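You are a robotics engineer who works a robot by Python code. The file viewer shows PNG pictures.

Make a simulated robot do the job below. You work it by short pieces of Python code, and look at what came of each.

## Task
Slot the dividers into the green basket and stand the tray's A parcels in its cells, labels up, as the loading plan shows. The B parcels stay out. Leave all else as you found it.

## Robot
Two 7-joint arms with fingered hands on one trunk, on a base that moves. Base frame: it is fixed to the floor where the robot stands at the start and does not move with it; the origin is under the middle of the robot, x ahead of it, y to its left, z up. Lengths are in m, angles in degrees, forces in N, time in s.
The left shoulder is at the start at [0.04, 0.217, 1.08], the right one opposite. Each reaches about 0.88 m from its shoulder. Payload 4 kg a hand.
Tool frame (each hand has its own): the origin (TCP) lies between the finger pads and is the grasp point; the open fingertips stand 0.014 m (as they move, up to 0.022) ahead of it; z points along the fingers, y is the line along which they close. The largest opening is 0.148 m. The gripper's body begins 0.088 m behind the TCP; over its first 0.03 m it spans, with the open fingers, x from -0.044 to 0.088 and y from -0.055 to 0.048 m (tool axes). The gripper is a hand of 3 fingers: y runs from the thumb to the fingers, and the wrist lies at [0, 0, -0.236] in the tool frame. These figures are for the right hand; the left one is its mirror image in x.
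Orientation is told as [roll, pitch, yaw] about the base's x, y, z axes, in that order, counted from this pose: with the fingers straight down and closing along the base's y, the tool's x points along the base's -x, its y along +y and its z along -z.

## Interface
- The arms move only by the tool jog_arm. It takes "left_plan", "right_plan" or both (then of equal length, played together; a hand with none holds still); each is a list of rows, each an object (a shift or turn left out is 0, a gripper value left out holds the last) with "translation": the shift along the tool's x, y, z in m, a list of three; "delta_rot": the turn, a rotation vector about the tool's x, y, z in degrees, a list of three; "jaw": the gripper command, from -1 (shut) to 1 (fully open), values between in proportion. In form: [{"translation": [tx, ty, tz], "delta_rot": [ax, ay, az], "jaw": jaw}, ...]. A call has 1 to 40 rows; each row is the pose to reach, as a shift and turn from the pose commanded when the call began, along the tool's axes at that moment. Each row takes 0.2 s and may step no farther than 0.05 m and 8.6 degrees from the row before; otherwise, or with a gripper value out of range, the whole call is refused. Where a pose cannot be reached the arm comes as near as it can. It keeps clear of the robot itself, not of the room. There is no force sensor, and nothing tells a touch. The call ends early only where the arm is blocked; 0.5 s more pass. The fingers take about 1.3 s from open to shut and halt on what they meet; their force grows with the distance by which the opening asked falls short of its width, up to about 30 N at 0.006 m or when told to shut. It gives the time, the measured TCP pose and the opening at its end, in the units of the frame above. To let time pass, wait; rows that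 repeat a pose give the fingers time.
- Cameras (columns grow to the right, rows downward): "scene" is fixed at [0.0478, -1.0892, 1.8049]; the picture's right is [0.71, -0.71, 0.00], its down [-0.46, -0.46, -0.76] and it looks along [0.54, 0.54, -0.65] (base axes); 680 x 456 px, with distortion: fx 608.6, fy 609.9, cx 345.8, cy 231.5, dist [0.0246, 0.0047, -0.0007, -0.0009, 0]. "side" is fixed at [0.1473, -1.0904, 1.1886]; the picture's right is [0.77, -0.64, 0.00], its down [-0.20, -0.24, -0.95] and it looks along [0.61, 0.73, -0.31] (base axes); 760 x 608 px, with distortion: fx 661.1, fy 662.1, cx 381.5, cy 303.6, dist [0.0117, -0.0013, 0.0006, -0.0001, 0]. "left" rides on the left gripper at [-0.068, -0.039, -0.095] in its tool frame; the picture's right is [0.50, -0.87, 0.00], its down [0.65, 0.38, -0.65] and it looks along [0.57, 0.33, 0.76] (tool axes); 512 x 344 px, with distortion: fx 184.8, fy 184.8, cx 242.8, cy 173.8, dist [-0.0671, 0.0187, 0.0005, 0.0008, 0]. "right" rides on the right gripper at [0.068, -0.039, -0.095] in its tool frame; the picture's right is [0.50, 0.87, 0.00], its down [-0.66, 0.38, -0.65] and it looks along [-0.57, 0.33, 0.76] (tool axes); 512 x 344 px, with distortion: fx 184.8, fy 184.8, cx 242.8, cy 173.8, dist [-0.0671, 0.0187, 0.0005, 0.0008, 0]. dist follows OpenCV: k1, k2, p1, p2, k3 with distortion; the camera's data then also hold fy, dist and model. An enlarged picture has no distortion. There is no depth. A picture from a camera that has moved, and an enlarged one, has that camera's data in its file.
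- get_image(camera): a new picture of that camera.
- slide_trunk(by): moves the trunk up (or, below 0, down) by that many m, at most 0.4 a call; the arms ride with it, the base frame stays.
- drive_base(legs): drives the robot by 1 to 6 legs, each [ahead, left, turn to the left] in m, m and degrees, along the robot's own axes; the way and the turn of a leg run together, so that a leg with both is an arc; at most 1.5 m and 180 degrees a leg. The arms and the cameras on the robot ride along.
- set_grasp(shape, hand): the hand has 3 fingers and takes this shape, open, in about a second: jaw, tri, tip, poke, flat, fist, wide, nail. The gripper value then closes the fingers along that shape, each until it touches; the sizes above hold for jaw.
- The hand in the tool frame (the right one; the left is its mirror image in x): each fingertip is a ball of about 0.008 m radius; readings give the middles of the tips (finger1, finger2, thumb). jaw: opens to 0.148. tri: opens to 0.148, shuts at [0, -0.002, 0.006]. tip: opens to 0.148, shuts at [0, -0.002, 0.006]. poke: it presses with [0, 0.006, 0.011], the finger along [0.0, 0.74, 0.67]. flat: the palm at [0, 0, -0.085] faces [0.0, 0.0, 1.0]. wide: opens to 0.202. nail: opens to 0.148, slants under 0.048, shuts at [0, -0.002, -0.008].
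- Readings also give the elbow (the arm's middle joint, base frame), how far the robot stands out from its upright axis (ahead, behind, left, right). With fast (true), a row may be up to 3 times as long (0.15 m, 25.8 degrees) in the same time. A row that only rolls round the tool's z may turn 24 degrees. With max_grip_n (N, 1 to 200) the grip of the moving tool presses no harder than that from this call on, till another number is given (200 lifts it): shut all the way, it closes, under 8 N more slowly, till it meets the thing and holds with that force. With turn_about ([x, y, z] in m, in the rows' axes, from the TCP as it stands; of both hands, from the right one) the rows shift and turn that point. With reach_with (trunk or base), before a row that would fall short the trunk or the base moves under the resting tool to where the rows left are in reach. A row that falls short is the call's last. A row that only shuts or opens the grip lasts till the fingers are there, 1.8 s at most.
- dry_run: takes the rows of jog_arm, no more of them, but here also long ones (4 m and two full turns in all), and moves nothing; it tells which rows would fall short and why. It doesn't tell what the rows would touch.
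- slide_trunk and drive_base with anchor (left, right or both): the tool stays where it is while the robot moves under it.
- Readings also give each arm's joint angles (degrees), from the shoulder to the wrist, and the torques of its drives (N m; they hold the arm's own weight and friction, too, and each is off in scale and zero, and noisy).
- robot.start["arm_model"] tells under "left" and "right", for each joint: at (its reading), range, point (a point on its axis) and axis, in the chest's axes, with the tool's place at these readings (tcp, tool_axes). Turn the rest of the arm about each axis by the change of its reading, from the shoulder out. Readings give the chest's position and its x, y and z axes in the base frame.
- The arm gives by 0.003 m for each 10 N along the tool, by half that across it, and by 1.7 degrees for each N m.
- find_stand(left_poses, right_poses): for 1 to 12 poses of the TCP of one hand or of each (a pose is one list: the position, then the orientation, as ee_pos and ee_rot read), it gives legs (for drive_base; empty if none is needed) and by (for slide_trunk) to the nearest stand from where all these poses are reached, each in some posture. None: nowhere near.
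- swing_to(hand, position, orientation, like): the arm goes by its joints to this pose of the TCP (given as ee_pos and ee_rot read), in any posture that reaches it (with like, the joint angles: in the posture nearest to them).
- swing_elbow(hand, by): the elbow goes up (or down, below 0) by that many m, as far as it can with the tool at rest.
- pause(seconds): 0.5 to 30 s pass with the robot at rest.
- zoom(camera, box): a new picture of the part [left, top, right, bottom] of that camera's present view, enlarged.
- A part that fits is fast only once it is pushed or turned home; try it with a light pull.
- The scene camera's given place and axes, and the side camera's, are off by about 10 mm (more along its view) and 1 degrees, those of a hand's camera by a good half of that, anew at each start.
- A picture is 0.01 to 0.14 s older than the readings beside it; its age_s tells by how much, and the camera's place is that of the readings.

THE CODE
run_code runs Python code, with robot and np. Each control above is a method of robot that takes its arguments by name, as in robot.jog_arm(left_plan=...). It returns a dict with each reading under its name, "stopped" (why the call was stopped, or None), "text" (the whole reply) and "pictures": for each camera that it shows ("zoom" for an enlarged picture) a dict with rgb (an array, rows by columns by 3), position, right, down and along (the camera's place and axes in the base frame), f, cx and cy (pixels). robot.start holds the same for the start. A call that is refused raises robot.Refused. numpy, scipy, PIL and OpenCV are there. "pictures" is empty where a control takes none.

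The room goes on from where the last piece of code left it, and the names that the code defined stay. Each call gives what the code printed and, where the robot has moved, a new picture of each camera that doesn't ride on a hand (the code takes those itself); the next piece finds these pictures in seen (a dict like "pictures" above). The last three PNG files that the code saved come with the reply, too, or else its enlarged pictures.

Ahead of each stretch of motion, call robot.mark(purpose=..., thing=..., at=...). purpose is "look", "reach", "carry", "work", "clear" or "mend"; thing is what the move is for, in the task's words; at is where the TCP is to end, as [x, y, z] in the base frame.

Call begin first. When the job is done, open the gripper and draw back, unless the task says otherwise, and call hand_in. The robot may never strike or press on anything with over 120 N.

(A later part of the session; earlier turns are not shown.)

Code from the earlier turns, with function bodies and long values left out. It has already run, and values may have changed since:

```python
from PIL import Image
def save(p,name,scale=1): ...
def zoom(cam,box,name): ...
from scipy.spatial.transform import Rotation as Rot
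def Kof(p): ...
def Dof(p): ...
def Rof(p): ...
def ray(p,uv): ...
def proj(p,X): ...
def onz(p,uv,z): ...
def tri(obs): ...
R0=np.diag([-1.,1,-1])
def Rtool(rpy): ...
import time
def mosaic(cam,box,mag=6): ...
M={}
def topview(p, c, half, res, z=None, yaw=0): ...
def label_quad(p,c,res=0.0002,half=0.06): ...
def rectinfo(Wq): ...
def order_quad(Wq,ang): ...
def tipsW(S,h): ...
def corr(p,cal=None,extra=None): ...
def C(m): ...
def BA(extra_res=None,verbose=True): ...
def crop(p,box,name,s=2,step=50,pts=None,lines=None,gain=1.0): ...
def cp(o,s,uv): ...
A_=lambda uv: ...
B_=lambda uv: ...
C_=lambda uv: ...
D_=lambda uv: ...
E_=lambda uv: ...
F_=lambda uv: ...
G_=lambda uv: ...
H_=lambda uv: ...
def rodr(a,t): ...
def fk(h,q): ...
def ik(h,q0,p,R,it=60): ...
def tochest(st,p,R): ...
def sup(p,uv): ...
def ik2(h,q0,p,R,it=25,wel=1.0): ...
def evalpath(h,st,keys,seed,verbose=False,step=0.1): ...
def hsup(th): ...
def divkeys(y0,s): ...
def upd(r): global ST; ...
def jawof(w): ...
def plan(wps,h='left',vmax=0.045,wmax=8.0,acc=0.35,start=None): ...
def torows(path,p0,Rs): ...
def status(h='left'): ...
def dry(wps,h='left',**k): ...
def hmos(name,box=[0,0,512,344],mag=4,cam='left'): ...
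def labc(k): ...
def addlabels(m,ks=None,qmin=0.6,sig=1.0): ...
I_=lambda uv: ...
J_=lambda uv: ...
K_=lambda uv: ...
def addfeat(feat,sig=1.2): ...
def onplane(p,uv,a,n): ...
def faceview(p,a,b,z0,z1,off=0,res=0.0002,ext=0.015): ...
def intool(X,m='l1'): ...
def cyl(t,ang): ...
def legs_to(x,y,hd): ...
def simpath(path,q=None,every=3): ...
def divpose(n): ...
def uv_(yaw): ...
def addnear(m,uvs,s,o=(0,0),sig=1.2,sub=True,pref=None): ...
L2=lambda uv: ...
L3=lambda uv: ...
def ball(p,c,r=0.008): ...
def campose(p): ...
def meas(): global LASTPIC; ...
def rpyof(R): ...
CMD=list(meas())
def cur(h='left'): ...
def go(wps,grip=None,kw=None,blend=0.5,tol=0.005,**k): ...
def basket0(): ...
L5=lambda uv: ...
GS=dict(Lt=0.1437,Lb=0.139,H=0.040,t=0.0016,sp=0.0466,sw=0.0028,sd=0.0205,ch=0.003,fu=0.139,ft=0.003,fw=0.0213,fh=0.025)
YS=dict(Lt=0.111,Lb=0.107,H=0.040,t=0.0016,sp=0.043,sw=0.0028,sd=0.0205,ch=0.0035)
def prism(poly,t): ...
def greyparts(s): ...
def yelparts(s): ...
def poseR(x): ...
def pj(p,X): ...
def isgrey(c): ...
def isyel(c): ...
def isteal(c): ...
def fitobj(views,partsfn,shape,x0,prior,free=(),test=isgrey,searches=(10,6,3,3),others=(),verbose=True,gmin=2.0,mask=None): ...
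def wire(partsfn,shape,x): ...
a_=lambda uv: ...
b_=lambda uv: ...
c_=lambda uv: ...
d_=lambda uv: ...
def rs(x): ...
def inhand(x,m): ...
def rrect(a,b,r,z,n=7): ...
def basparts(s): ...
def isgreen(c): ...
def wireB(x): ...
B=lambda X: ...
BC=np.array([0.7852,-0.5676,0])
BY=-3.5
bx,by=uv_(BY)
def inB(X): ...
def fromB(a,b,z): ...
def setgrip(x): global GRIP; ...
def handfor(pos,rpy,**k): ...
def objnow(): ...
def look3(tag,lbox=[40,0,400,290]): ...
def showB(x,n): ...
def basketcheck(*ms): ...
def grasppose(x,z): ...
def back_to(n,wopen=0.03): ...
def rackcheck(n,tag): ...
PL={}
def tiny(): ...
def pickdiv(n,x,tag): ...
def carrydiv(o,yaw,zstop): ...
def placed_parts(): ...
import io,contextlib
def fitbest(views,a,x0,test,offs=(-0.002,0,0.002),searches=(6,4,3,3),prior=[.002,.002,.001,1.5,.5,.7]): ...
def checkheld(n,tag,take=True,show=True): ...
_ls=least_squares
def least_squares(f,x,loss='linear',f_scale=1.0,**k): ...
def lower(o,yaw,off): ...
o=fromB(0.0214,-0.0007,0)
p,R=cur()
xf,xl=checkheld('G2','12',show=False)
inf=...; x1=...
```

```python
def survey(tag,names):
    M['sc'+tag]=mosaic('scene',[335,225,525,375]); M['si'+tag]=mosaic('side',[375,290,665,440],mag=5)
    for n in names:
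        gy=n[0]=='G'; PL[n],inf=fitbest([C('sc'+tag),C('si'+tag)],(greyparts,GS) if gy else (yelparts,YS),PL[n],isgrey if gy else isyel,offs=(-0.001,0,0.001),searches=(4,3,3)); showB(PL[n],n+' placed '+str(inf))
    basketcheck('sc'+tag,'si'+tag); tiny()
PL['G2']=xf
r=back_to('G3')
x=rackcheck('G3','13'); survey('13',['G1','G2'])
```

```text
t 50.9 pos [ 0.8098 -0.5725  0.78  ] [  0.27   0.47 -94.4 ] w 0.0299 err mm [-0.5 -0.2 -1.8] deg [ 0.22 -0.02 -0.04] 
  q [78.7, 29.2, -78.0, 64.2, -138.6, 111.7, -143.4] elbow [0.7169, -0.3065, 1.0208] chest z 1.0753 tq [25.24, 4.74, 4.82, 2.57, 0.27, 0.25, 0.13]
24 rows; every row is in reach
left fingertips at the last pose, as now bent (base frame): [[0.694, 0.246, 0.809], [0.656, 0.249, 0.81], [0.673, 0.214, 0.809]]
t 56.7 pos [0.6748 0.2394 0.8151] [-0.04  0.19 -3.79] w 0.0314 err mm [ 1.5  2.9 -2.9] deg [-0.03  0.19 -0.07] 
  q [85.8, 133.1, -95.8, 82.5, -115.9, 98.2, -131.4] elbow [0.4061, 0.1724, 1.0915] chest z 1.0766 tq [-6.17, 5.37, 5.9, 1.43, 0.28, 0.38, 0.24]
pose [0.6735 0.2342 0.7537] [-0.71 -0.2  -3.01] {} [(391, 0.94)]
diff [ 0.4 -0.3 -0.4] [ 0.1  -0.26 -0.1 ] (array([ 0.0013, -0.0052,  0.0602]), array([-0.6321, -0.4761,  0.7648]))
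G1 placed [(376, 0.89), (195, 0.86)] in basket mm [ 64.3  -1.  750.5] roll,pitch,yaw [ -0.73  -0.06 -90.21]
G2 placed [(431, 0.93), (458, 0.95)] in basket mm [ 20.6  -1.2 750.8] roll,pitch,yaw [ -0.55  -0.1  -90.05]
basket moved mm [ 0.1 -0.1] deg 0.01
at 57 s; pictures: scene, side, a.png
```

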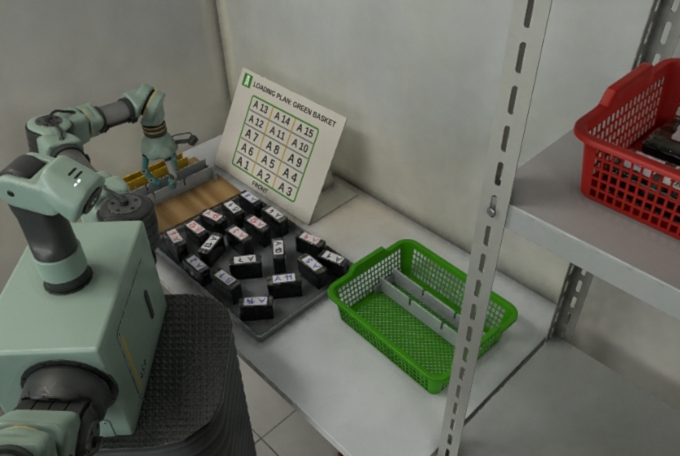

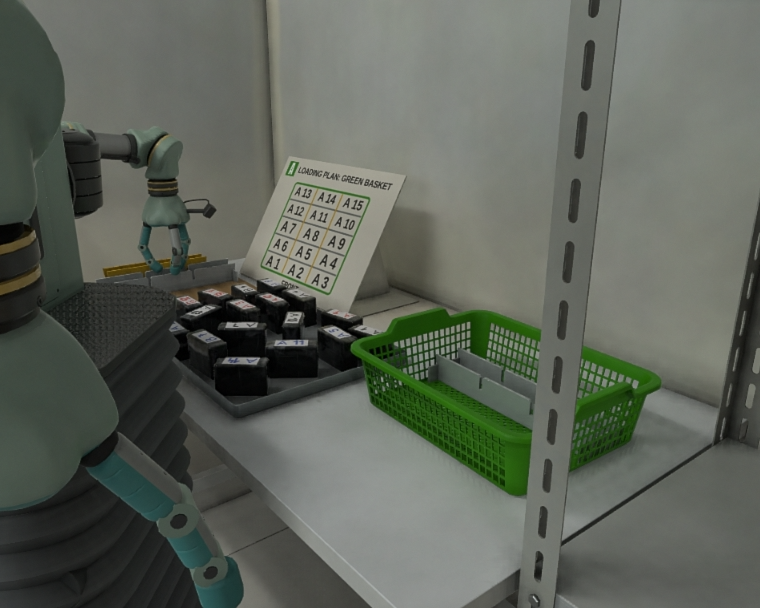

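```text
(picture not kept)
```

```python
_go=go
def go(wps,**k):
    if 'blend' not in k and wps and np.linalg.norm(np.array(wps[-1]['p'])-CMD[0])>0.2:
        r=_go(wps,blend=0.5,**k); p,R=meas(); CMD[0]=CMD[0]+0.7*(p-CMD[0]); return r
    return _go(wps,**k)
p,R=meas(); CMD[0]=CMD[0]+0.7*(p-CMD[0])
def freegrip():
    global GRIP
    GRIP=(GRIP[0],R0@Rot.from_euler('xyz',[-0.5,-0.1,0.7],degrees=True).as_matrix())
robot.mark(purpose='reach',thing='third grey divider',at=[0.674,0.236,0.787])
xx=pickdiv('G3',x,'14'); freegrip()
o=fromB(-0.0222,-0.001,0)
robot.mark(purpose='carry',thing='third grey divider',at=[float(o[0]),float(o[1]),0.783])
r=carrydiv(o-bx*0.001,BY-90.1,0.782)
xf,xl=checkheld('G3','15')
```

```text
t 59.3 pos [0.6749 0.2361 0.7853] [-0.06  0.2  -3.85] w 0.0027 err mm [ 1.3 -0.1 -1.9] deg [-0.05  0.21 -0.04] 
  q [90.7, 132.9, -100.6, 82.5, -118.2, 96.0, -129.9] elbow [0.4055, 0.1734, 1.0726] chest z 1.0784 tq [-5.07, 3.61, 5.58, 1.69, 0.23, 0.21, 0.16]
pose [0.6736 0.2357 0.7549] [ 1.52 -0.05 -3.7 ] {} [(329, 0.95)]
(array([ 0.0023, -0.0009,  0.0305]), array([ 1.6447, -0.361 ,  0.203 ])) [[-0.0046, 0.0053, 0.0051], [0.0067, 0.0055, 0.0036], [0.0003, -0.0087, 0.006]]
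grip [ 0.0004 -0.0004  0.0318] [ 1.54 -0.11  0.13]
27 rows; every row is in reach
left fingertips at the last pose, as now bent (base frame): [[0.765, -0.576, 0.811], [0.766, -0.565, 0.812], [0.751, -0.57, 0.81]]
t 65.9 pos [ 0.7615 -0.5681  0.8164] [  0.68  -0.09 -94.35] w 0.0039 err mm [-0.6 -0.4  2.6] deg [-0.21 -0.16 -0.05] 
  q [81.1, 32.4, -78.0, 79.5, -139.0, 117.3, -134.4] elbow [0.7216, -0.2876, 1.0345] chest z 1.0763 tq [23.44, 5.1, 5.74, 2.99, 0.28, 0.2, 0.18]
expected in basket mm [-23.7  -1.5 784.2] roll,pitch,yaw [  0.09  -0.1  -90.13]
fixed in basket mm [-22.   -2.  785.6] roll,pitch,yaw [  0.59   1.05 -87.85]
[(380, 0.89), (228, 0.54)]
hand in basket mm [-23.8  -2.2 786.5] roll,pitch,yaw [  0.3    0.46 -88.55]
[(298, 0.89)] (array([ 0.0002, -0.0011,  0.0297]), array([-0.3468,  0.6591,  2.2466]))
at 66 s; pictures: scene, side, a.png
```

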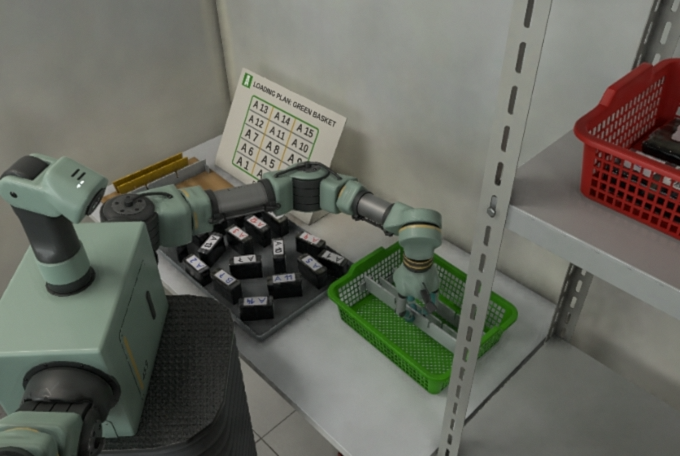

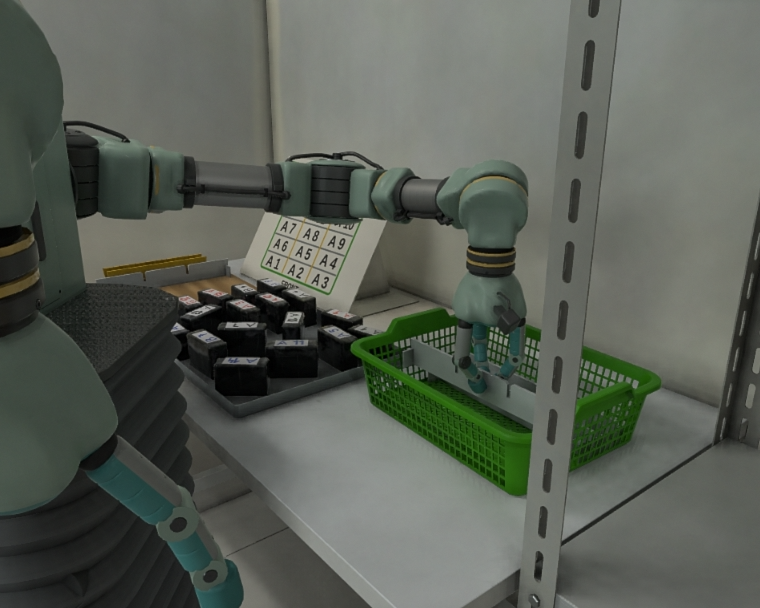

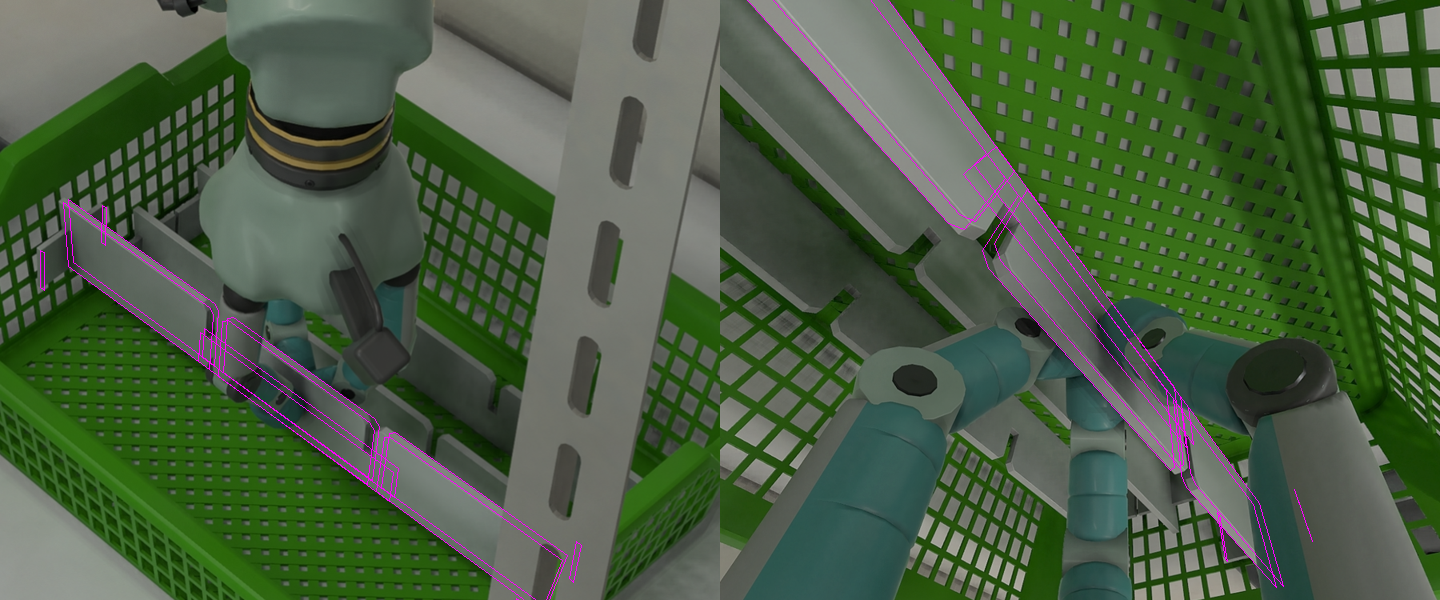

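```python
def fitbest(views,a,x0,test,offs=(-0.002,0,0.002),uoffs=(0,),yoffs=(0,),searches=(6,4,3,3),prior=[.002,.002,.0015,1.5,.5,.7]):
    best=None
    for dy in offs:
      for du in uoffs:
       for dyaw in yoffs:
        xi=np.array(x0[:6],float); Rm=poseR(xi); xi[:3]+=Rm[:,1]*dy+Rm[:,0]*du; xi[5]+=dyaw
        b=io.StringIO()
        with contextlib.redirect_stdout(b): x=fitobj(views,*a,xi,prior,test=test,searches=searches)
        info=eval(b.getvalue().split('{}')[1]); sc_=sum(n*f for n,f in info)
        if best is None or sc_>best[0]: best=(sc_,x,info)
    return best[1],best[2]
def checkheld(n,tag,take=True,show=True):
    if take: look3(tag)
    x0=objnow(); showB(x0,'expected'); gy=n[0]=='G'; a=(greyparts,GS) if gy else (yelparts,YS); t=isgrey if gy else isyel
    xf,inf=fitbest([C('sc'+tag),C('si'+tag)],a,x0,t,uoffs=(-.002,0,.002),yoffs=(-.7,0,.7)); showB(xf,'fixed'); print(inf)
    xl,inf=fitbest([C('l'+tag)],a,xf,t,offs=(-0.0015,0,0.0015),uoffs=(-.0015,0,.0015)); showB(xl,'hand'); print(inf,inhand(xl,'l'+tag))
    if show:
        A=crop(C('sc'+tag),[100,50,1000,800],None,0.8,step=0,lines=wire(*a,xf)); b=crop(C('l'+tag),[100,50,1000,800],None,0.8,step=0,gain=1.2,lines=wire(*a,xl))
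        Image.fromarray(np.hstack([np.array(A),np.array(b)])).save('a.png')
    else: tiny()
    return xf,xl
t=time.time(); xf,xl=checkheld('G3','15',take=False); print(time.time()-t)
```

```text
expected in basket mm [-23.7  -1.5 784.2] roll,pitch,yaw [  0.09  -0.1  -90.13]
fixed in basket mm [-21.    3.4 783.8] roll,pitch,yaw [  0.46  -0.2  -88.64]
[(410, 0.88), (237, 0.68)]
hand in basket mm [-23.4   0.1 785.5] roll,pitch,yaw [  0.11  -0.14 -88.86]
[(320, 0.91)] (array([ 0.0025, -0.0007,  0.0307]), array([-0.538 ,  0.0557,  1.9475]))
25.595488786697388
at 66 s; pictures: a.png
```

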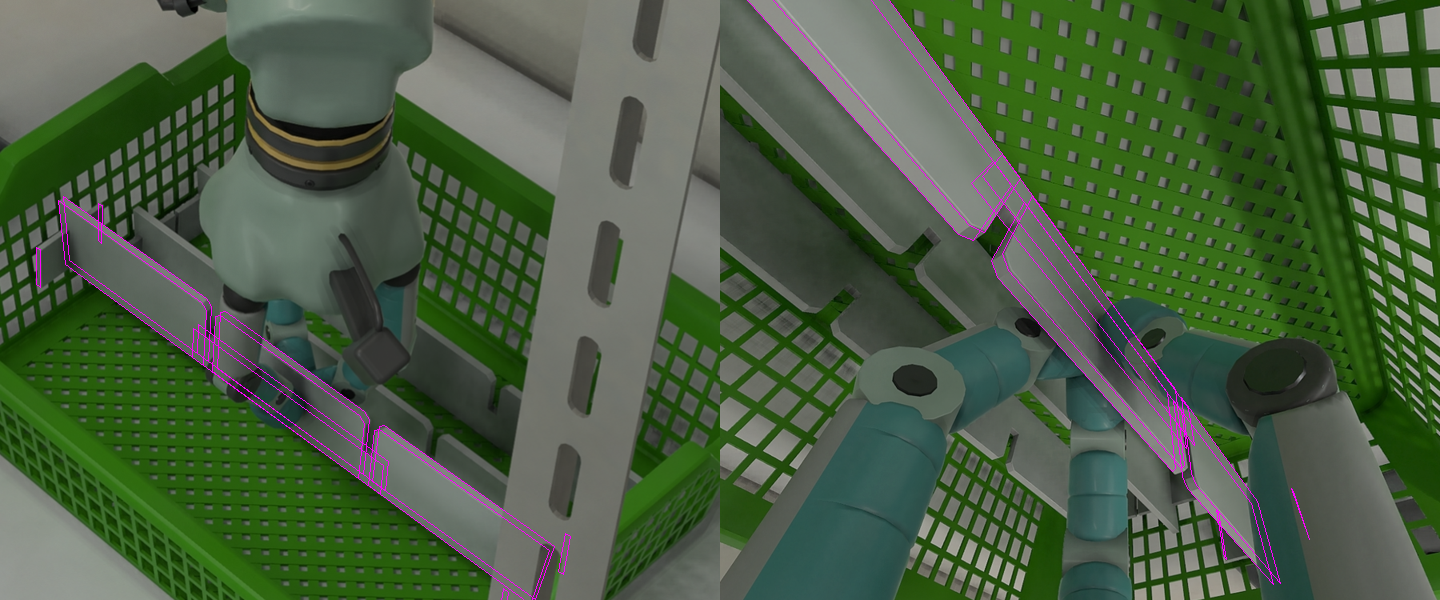

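```python
def refhand(tag,names):
    ds=[]
    for n in names:
        gy=n[0]=='G'; x1,inf=fitbest([C('l'+tag)],(greyparts,GS) if gy else (yelparts,YS),PL[n],isgrey if gy else isyel,offs=(-.001,0,.001),uoffs=(-.0015,0,.0015),searches=(4,3,3),prior=[.002,.002,.0005,.5,.2,.5]); showB(x1,n+' hand '+str(inf)); ds.append(x1-PL[n])
    return np.mean(ds,0)
d=refhand('15',['G1','G2'])
xf,inf=fitbest([C('sc15'),C('si15')],(greyparts,GS),xl,isgrey,offs=(-.001,0,.001),uoffs=(-.001,0,.001),searches=(4,3,3)); showB(xf,'fixed'); print(inf)
crop(C('si15'),[50,150,900,650],'a.png',1,step=0,lines=wire(greyparts,GS,xf),gain=1.3)
```

```text
G1 hand [(296, 0.93)] in basket mm [ 64.1  -2.1 749.7] roll,pitch,yaw [ -0.28  -0.14 -90.41]
G2 hand [(227, 0.74)] in basket mm [ 20.4  -2.2 750.3] roll,pitch,yaw [ -0.28  -0.33 -90.43]
fixed in basket mm [-21.    3.4 783.8] roll,pitch,yaw [  0.47  -0.19 -88.63]
[(406, 0.88), (245, 0.7)]
at 66 s; pictures: a.png
```

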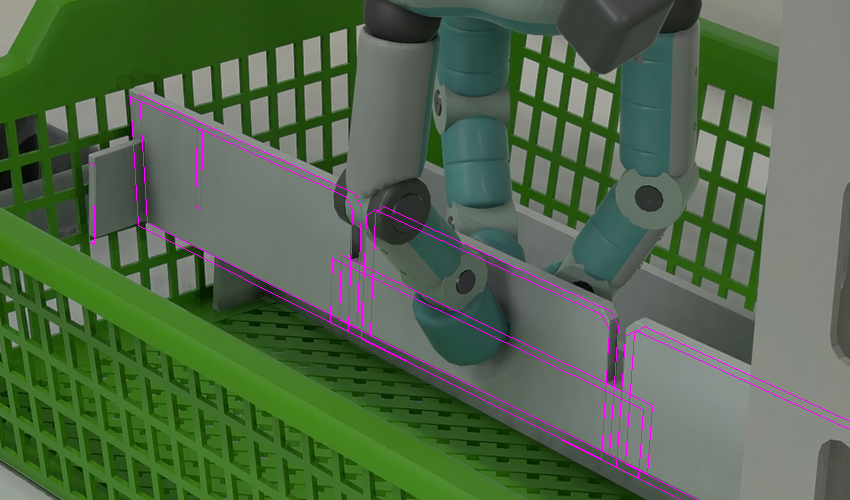

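```python
xg=xl.copy(); xg[:3]-=d[:3]; xg[5]-=d[5]; showB(xg,'true'); setgrip(xg)
o=fromB(-0.0220,-0.001,0)
def lower(o,yaw,off):
    w=[handfor(o-bx*off+[0,0,0.781],[-0.5,-0.1,yaw],v=0.005,b=0.002),handfor(o-bx*off+[0,0,0.762],[-0.5,-0.1,yaw],v=0.012,b=0.003),handfor(o+bx*0.0004+[0,0,0.754],[-0.5,-0.1,yaw],v=0.006,b=0.002),handfor(o+bx*0.0004+[0,0,0.7506],[-0.5,-0.1,yaw],v=0.004)]
    return go(w,blend=0.2)
r=lower(o,BY-90.15,0.0015)
def checkhand(n,tag,refs,show=True):
    look3(tag); x0=objnow(); showB(x0,'expected'); gy=n[0]=='G'; a=(greyparts,GS) if gy else (yelparts,YS); t=isgrey if gy else isyel
    xl,inf=fitbest([C('l'+tag)],a,x0,t,offs=(-0.0015,0,0.0015),uoffs=(-.002,0,.002),yoffs=(-.8,0,.8)); showB(xl,'hand '+str(inf)); print(inhand(xl,'l'+tag))
    d=refhand(tag,refs); xg=xl.copy(); xg[:3]-=d[:3]; xg[5]-=d[5]; showB(xg,'corrected')
    xf,inf=fitbest([C('sc'+tag)],a,xg,t,offs=(-.001,0,.001),uoffs=(-.001,0,.001),searches=(4,3,3),prior=[.002,.002,.0002,.7,.15,.5]); showB(xf,'scene '+str(inf))
    if show:
        A=crop(C('sc'+tag),[100,50,1000,800],None,0.8,step=0,lines=wire(*a,xf)); b=crop(C('l'+tag),[100,50,1000,800],None,0.8,step=0,gain=1.2,lines=wire(*a,xl))
        Image.fromarray(np.hstack([np.array(A),np.array(b)])).save('a.png')
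    else: tiny()
    return xg,xf
xg,xf=checkhand('G3','16',['G1','G2']); basketcheck('sc16','si16')
```

```text
true in basket mm [-23.2   1.2 786.2] roll,pitch,yaw [  0.11  -0.14 -88.57]
grip [0.0031 0.0001 0.0298] [-0.48 -0.13  2.26]
t 67.5 pos [ 0.7623 -0.5714  0.7813] [ -0.13   0.03 -95.85] w 0.0035 err mm [-0.9 -1.   0.9] deg [0.02 0.11 0.06] 
  q [77.2, 31.3, -77.0, 76.8, -139.9, 114.4, -136.3] elbow [0.7203, -0.2959, 1.0089] chest z 1.0747 tq [23.33, 5.12, 5.95, 2.84, 0.2, 0.2, 0.15]
expected in basket mm [-21.8  -1.2 750.8] roll,pitch,yaw [ -0.52  -0.1  -90.14]
hand [(326, 0.94)] in basket mm [-23.6  -2.7 751.6] roll,pitch,yaw [ -0.38  -0.22 -90.54]
(array([ 0.0021, -0.001 ,  0.0298]), array([-0.2242, -0.2898,  1.8503]))
G1 hand [(224, 0.88)] in basket mm [ 60.9  -0.7 751.5] roll,pitch,yaw [ -1.91  -0.03 -90.32]
G2 hand [(337, 0.91)] in basket mm [ 20.1  -1.7 750.5] roll,pitch,yaw [ -0.3   -0.07 -90.24]
corrected in basket mm [-21.6  -2.6 751.2] roll,pitch,yaw [ -0.38  -0.22 -90.4 ]
scene [(411, 0.91)] in basket mm [-22.4  -1.7 751.3] roll,pitch,yaw [ -0.33  -0.17 -90.29]
basket moved mm [ 0.1 -0.2] deg 0.0
at 68 s; pictures: scene, side, a.png
```

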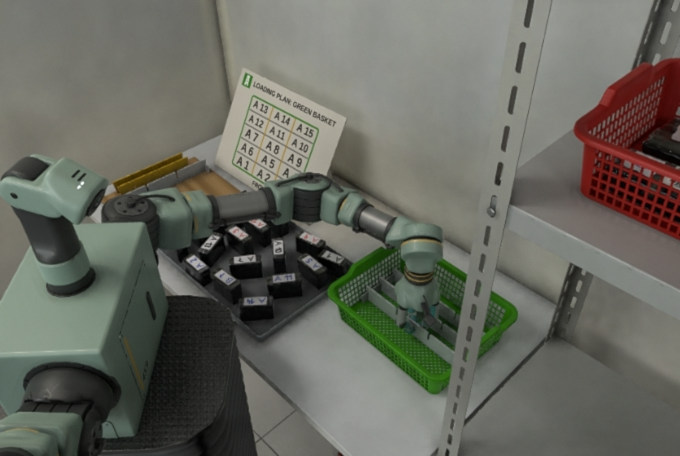

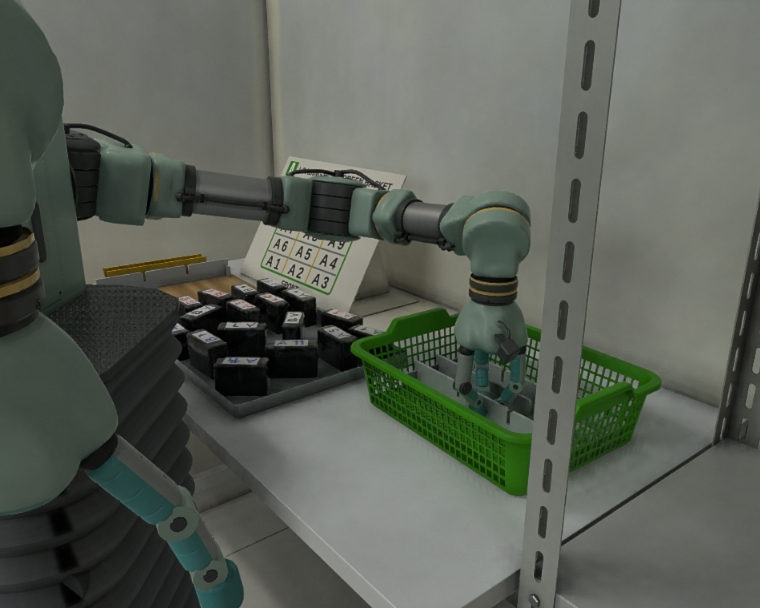

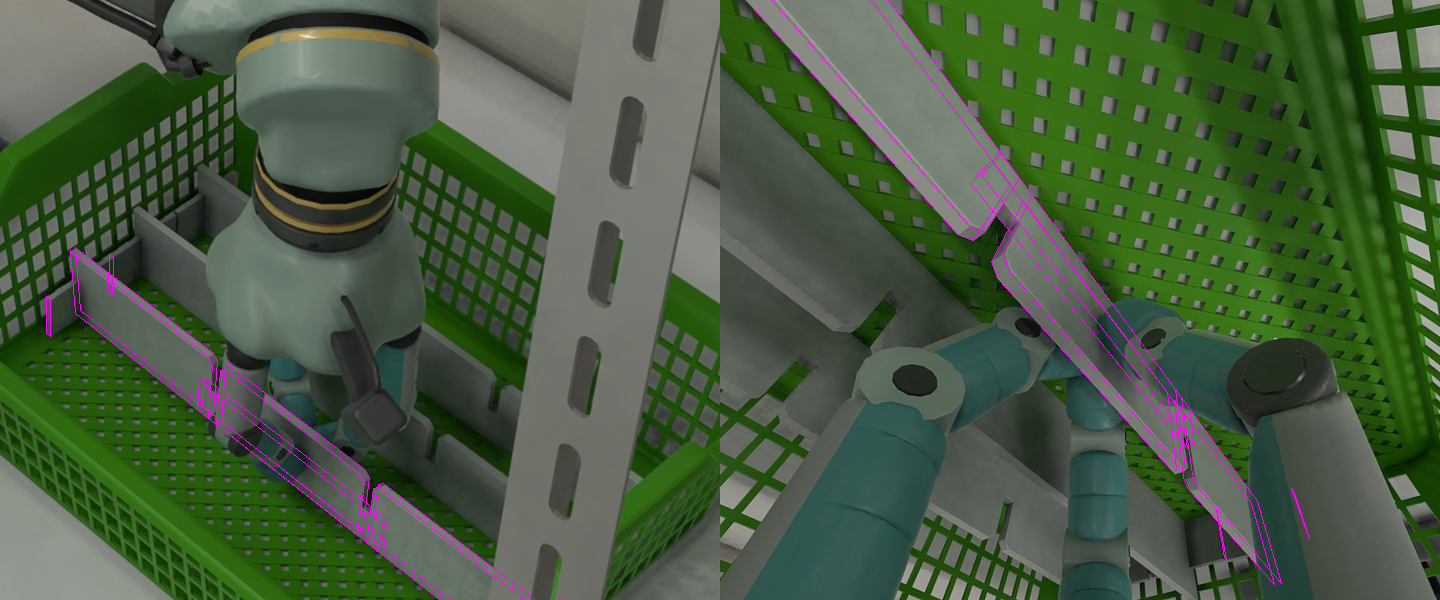

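```python
PL['G3']=xf.copy(); PL['G3'][2]=0.7507
def survey(tag,names):
    M['sc'+tag]=mosaic('scene',[335,225,525,375]); M['si'+tag]=mosaic('side',[375,290,665,440],mag=5)
    for n in names:
        gy=n[0]=='G'; x0=PL[n].copy(); x0[2]=0.7507; x0[4]=-0.08 if gy else 0; x0[3]=-0.55 if gy else x0[3]
        PL[n],inf=fitbest([C('sc'+tag),C('si'+tag)],(greyparts,GS) if gy else (yelparts,YS),x0,isgrey if gy else isyel,offs=(-0.001,0,0.001),uoffs=(-.001,0,.001),searches=(4,3,3),prior=[.002,.002,.0002,.5,.1,.5] if gy else [.002,.002,.002,2,.7,.5]); showB(PL[n],n+' placed '+str(inf))
    basketcheck('sc'+tag,'si'+tag); tiny()
r=back_to('G4')
x=rackcheck('G4','17'); survey('17',['G1','G2','G3'])
```

```text
t 68.9 pos [ 0.7626 -0.5714  0.7814] [ -0.11   0.03 -95.86] w 0.0304 err mm [-0.4 -0.8  0.8] deg [0.01 0.07 0.04] 
  q [77.2, 31.3, -77.0, 76.8, -139.9, 114.4, -136.3] elbow [0.7197, -0.2905, 1.0084] chest z 1.0748 tq [23.67, 4.63, 5.39, 2.91, 0.28, 0.29, 0.18]
25 rows; every row is in reach
left fingertips at the last pose, as now bent (base frame): [[0.699, 0.292, 0.811], [0.661, 0.293, 0.811], [0.678, 0.258, 0.812]]
t 75.1 pos [0.6802 0.2815 0.8186] [ 0.   -0.1  -4.05] w 0.0329 err mm [ 0.7 -1.1  0.6] deg [-0.   -0.1  -0.35] 
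  q [83.7, 130.1, -96.0, 70.1, -111.9, 97.3, -141.0] elbow [0.4242, 0.1724, 1.0938] chest z 1.0725 tq [-6.2, 6.1, 5.16, 1.04, 0.31, 0.23, 0.19]
pose [0.6795 0.2802 0.7536] [-0.73 -0.1  -3.  ] {} [(408, 0.9)]
diff [ 0.1 -0.4 -0.3] [ 0.26 -0.21 -0.1 ] (array([ 0.0015, -0.0013,  0.0643]), array([-0.7413,  0.0083,  1.0022]))
G1 placed [(377, 0.88), (193, 0.84)] in basket mm [ 64.3  -1.1 750.6] roll,pitch,yaw [ -0.68  -0.08 -90.21]
G2 placed [(423, 0.92), (247, 0.89)] in basket mm [ 20.7  -1.2 750.7] roll,pitch,yaw [ -0.69  -0.07 -90.  ]
G3 placed [(464, 0.94), (248, 0.98)] in basket mm [-24.1  -2.2 750.7] roll,pitch,yaw [ -0.72  -0.09 -90.18]
basket moved mm [ 0.1 -0.2] deg 0.02
at 75 s; pictures: scene, side, a.png
```

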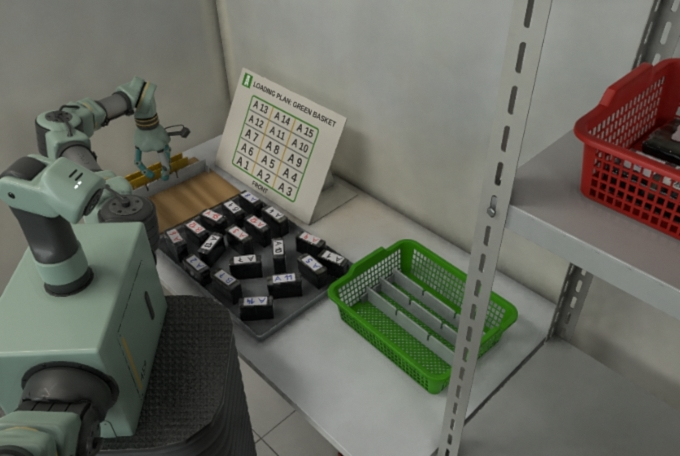

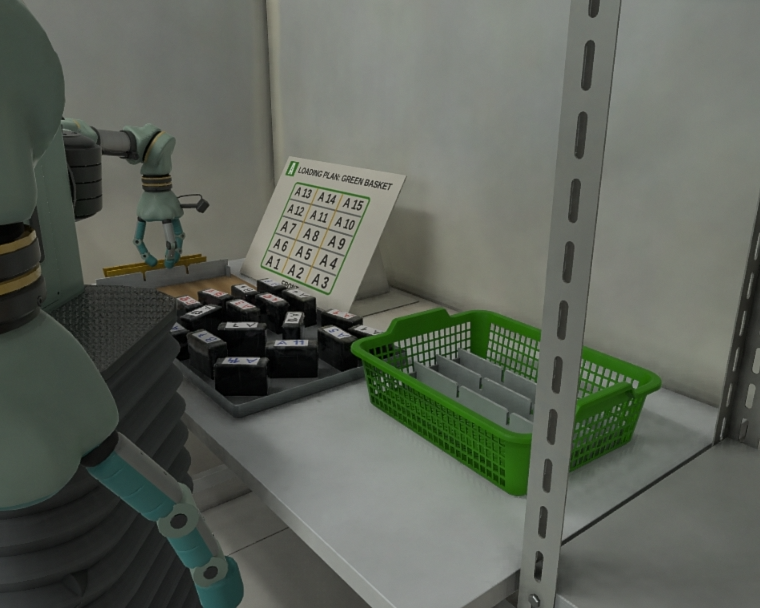

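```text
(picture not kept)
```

```python
from scipy.optimize import fsolve
from functools import lru_cache
@lru_cache(None)
def fingerpts(r):
    def ch(q):
        a1=q[0];a2=a1-q[1];a3=a2-0.67*q[1]; b=np.array([0.036,-0.086]); m=b+0.0496*np.array([np.sin(a1),np.cos(a1)]); d=m+0.0333*np.array([np.sin(a2),np.cos(a2)]); return b,m,d,d+0.021*np.array([np.sin(a3),np.cos(a3)])
    return ch(fsolve(lambda q:ch(q)[3]-[r,0.006],[0.3,0.7]))
@lru_cache(None)
def handspheres(r):
    b,m,d,t=fingerpts(r); P=[];Rr=[];lab=[]
    for ang,nm in((150,'f1'),(30,'f2'),(-90,'th')):
        e=np.array([np.cos(np.radians(ang)),np.sin(np.radians(ang))]); n=np.array([-e[1],e[0],0])
        f=lambda v:np.r_[e*v[0],v[1]]
        for A,B_,r0,r1,k,l in((b,m,.0092,.009,8,'1'),(m,d,.0085,.008,6,'2'),(d,t,.0088,.0088,5,'3')):
            for s in np.linspace(0,1,k): P.append(f(A+(B_-A)*s)); Rr.append(r0+(r1-r0)*s); lab.append(nm+l)
        for s in(-1,1): P.append(f(m)+n*s*0.003); Rr.append(0.0105 if nm=='th' else 0.009); lab.append(nm+'j')
        P.append(f(np.array([0.028,-0.103]))); Rr.append(0.02); lab.append('palm')
    P.append(np.array([-0.077,-0.045,-0.108])); Rr.append(0.021); lab.append('cam')
    return np.array(P),np.array(Rr),lab
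def sdbox(P,c,R,h):
    q=np.abs((P-c)@R)-h; return np.linalg.norm(np.maximum(q,0),axis=-1)+np.minimum(q.max(-1),0)
def sdbasket(P):
    a=(P-BC)@bx; b=(P-BC)@by; z=P[...,2]; zz=np.minimum(z,0.837)
    ha=0.1092+0.166*(zz-0.751); hb=0.1415+0.166*(zz-0.751); rr=0.011+0.166*(zz-0.751)
    qa=np.abs(a)-(ha-rr); qb=np.abs(b)-(hb-rr); din=rr-(np.hypot(np.maximum(qa,0),np.maximum(qb,0))+np.minimum(np.maximum(qa,qb),0))
    d=np.where(z<=0.837,din*0.986,np.hypot(np.maximum(din,0),z-0.837))
    Rb=Rot.from_euler('z',BY,degrees=True).as_matrix()
    for s in(-1,1): d=np.minimum(d,sdbox(P,fromB(0,s*0.164,0.843),Rb,np.array([0.056,0.007,0.012])))
    return d
def clear(p,R,r,boxes,basket=True):
    P,Rr,lab=handspheres(round(r,4)); W=P@R.T+p; out={}
    if basket: d=sdbasket(W)-Rr; out['basket']=(round(d.min()*1e3,1),lab[d.argmin()])
    for n,(c,Rb,h) in boxes.items(): d=sdbox(W,c,Rb,h)-Rr; out[n]=(round(d.min()*1e3,1),lab[d.argmin()])
    return {k:(float(v[0]),v[1]) for k,v in out.items()}
def divbox(n,x): return (x[:3]+[0,0,0.02],Rot.from_euler('z',x[5],degrees=True).as_matrix(),np.array([0.145 if n[0]=='G' else 0.112,0.0016,0.02]))
print([np.round(v,4) for v in fingerpts(0.0127)],[np.round(v,4) for v in fingerpts(0.024)])
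for yaw,sg in((BY-90,1),(BY+90,-1)):
    for gz in(0.0335,0.0365):
        for r_ in(0.0115,0.017,0.02):
            print(yaw,gz,r_,clear(fromB(-0.0663+sg*0.002,0,0.7507+gz),Rtool([0,0,yaw]),r_,{'G3':divbox('G',PL['G3'])}))
tiny()
```

```text
[array([ 0.036, -0.086]), array([ 0.0439, -0.037 ]), array([ 0.029 , -0.0073]), array([0.0127, 0.006 ])] [array([ 0.036, -0.086]), array([ 0.0518, -0.039 ]), array([ 0.0397, -0.008 ]), array([0.024, 0.006])]
-93.5 0.0335 0.0115 {'basket': (2.9, 'thj'), 'G3': (15.9, 'f13')}
-93.5 0.0335 0.017 {'basket': (-1.1, 'thj'), 'G3': (13.2, 'f13')}
-93.5 0.0335 0.02 {'basket': (-3.1, 'thj'), 'G3': (11.8, 'f13')}
-93.5 0.0365 0.0115 {'basket': (3.4, 'thj'), 'G3': (16.1, 'f13')}
-93.5 0.0365 0.017 {'basket': (-0.6, 'thj'), 'G3': (13.5, 'f13')}
-93.5 0.0365 0.02 {'basket': (-2.6, 'thj'), 'G3': (12.1, 'f13')}
86.5 0.0335 0.0115 {'basket': (19.0, 'f1j'), 'G3': (5.5, 'th2')}
86.5 0.0335 0.017 {'basket': (17.1, 'f2j'), 'G3': (0.7, 'th3')}
86.5 0.0335 0.02 {'basket': (16.2, 'f1j'), 'G3': (-2.1, 'th3')}
86.5 0.0365 0.0115 {'basket': (19.5, 'f1j'), 'G3': (6.5, 'th3')}
86.5 0.0365 0.017 {'basket': (17.6, 'f2j'), 'G3': (1.5, 'th3')}
86.5 0.0365 0.02 {'basket': (16.7, 'f1j'), 'G3': (-1.0, 'th3')}
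at 75 s; pictures: a.png
```

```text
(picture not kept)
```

```python
robot.mark(purpose='reach',thing='fourth grey divider',at=[0.68,0.282,0.789])
x=x.copy(); x[2]+=0.002
xx=pickdiv('G4',x,'18'); freegrip()
GRIP=(GRIP[0]+np.array([0.0008,0,0]),R0@Rot.from_euler('xyz',[-0.5,-0.1,1.1],degrees=True).as_matrix())
o=fromB(-0.0660,-0.0013,0)
robot.mark(purpose='carry',thing='fourth grey divider',at=[float(o[0]),float(o[1]),0.785])
r=carrydiv(o+bx*0.0005,BY-90.1,0.783)
xg,xf=checkhand('G4','19',['G2','G3'])
```

```text
t 77.8 pos [0.6811 0.2817 0.7879] [-0.14  0.08 -3.52] w 0.003 err mm [ 1.5 -0.5 -1.2] deg [-0.14  0.09  0.28] 
  q [89.0, 129.5, -100.7, 69.2, -113.9, 95.1, -139.5] elbow [0.4257, 0.1697, 1.0741] chest z 1.0756 tq [-5.8, 4.32, 5.18, 1.4, 0.3, 0.3, 0.17]
pose [0.6793 0.28   0.7552] [ 0.13 -0.49 -3.02] {} [(339, 0.93)]
(array([ 0.002 , -0.002 ,  0.0322]), array([ 0.2172, -0.5584,  0.5198])) [[-0.0039, 0.0041, 0.0046], [0.0042, 0.0047, 0.004], [-0.0005, -0.0089, 0.005]]
grip [ 0.0006 -0.0021  0.0335] [ 0.17 -0.52  0.7 ]
28 rows; every row is in reach
left fingertips at the last pose, as now bent (base frame): [[0.724, -0.572, 0.81], [0.725, -0.562, 0.811], [0.712, -0.566, 0.81]]
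t 84.8 pos [ 0.7206 -0.566   0.8141] [  0.51   0.21 -94.87] w 0.0028 err mm [-0.8  0.5 -2.4] deg [ 0.1  -0.02 -0.17] 
  q [77.7, 32.2, -74.8, 88.2, -143.2, 121.5, -129.4] elbow [0.72, -0.2873, 1.023] chest z 1.0797 tq [22.97, 5.15, 5.89, 2.92, 0.35, 0.17, 0.14]
expected in basket mm [-66.2  -0.9 780.9] roll,pitch,yaw [  0.     0.05 -90.19]
hand [(325, 0.94)] in basket mm [-65.5   0.  781.5] roll,pitch,yaw [ -0.07  -0.23 -90.58]
(array([ 0.0018, -0.002 ,  0.0322]), array([-0.5849, -0.4459,  0.7598]))
G2 hand [(301, 0.94)] in basket mm [ 21.6  -0.7 749.9] roll,pitch,yaw [ -0.1   -0.07 -90.24]
G3 hand [(373, 0.95)] in basket mm [-23.6  -1.8 750.4] roll,pitch,yaw [ -0.63  -0.2  -90.5 ]
corrected in basket mm [-66.2  -0.4 782. ] roll,pitch,yaw [ -0.07  -0.23 -90.31]
scene [(425, 0.91)] in basket mm [-66.1  -0.4 782. ] roll,pitch,yaw [ -0.05  -0.33 -90.37]
at 85 s; pictures: scene, side, a.png
```

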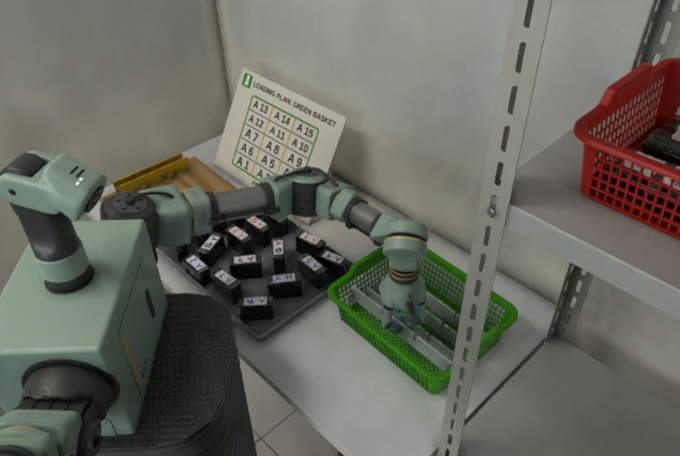

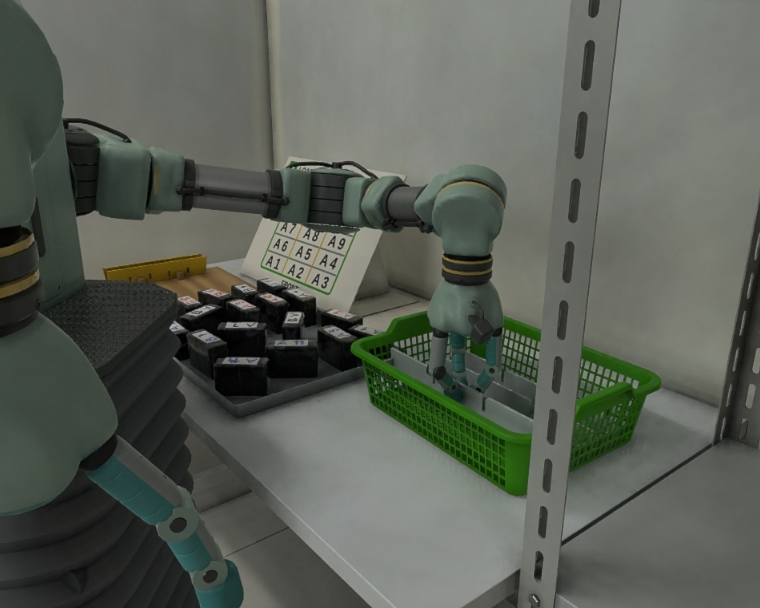

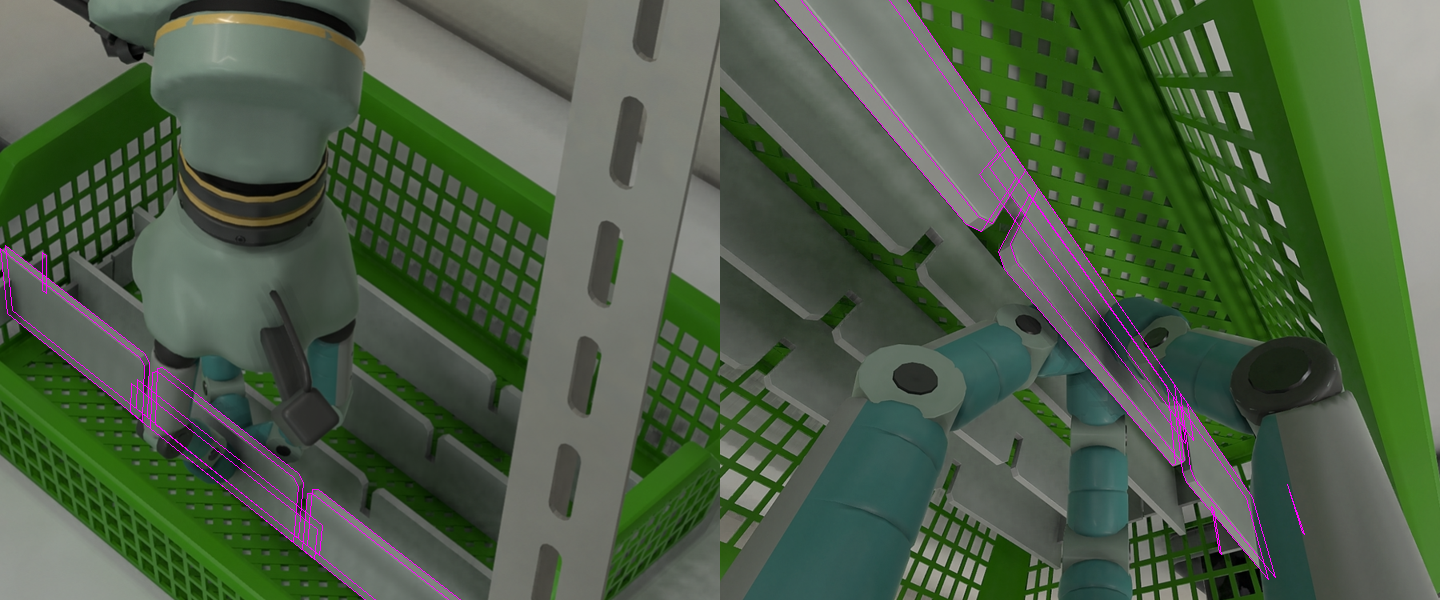

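```python
setgrip((xg+xf)/2)
o=fromB(-0.0660,-0.0012,0); yaw=BY-90.2
w=[handfor(o-bx*0.0018+[0,0,0.7795],[-1.0,-0.1,yaw],v=0.005,b=0.002),handfor(o-bx*0.0016+[0,0,0.764],[-1.3,-0.1,yaw],v=0.012,b=0.003),handfor(o+bx*0.0006+[0,0,0.755],[-1.3,-0.1,yaw],v=0.006,b=0.002),handfor(o+bx*0.0006+[0,0,0.7507],[-1.0,-0.1,yaw],v=0.004)]
r=go(w,blend=0.2)
xg,xf=checkhand('G4','20',['G3']); basketcheck('sc20','si20')
```

```text
grip [ 0.0019 -0.0021  0.0324] [-0.56 -0.43  0.95]
t 86.3 pos [ 0.7232 -0.5687  0.7829] [ -0.67   0.35 -94.71] w 0.0028 err mm [ 1.2 -1.7 -0.3] deg [ 0.04  0.23 -0.06] 
  q [74.6, 31.5, -75.0, 85.3, -142.9, 118.0, -129.6] elbow [0.7166, -0.2902, 1.0029] chest z 1.0797 tq [22.48, 4.53, 5.85, 3.1, 0.28, 0.19, 0.2]
expected in basket mm [-65.2  -1.5 750.7] roll,pitch,yaw [ -1.05  -0.1  -90.21]
hand [(324, 0.93)] in basket mm [-63.9  -2.7 750.9] roll,pitch,yaw [ -1.21  -0.26 -90.53]
(array([ 0.0016, -0.002 ,  0.0321]), array([-0.5663, -0.6604,  0.6885]))
G3 hand [(325, 0.91)] in basket mm [-21.6  -2.9 750.4] roll,pitch,yaw [ -0.3   -0.11 -90.57]
corrected in basket mm [-66.4  -2.  751.2] roll,pitch,yaw [ -1.21  -0.26 -90.13]
scene [(396, 0.89)] in basket mm [-64.6  -1.8 751.2] roll,pitch,yaw [ -1.28  -0.2  -90.33]
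basket moved mm [ 0.1 -0.2] deg 0.01
at 86 s; pictures: scene, side, a.png
```

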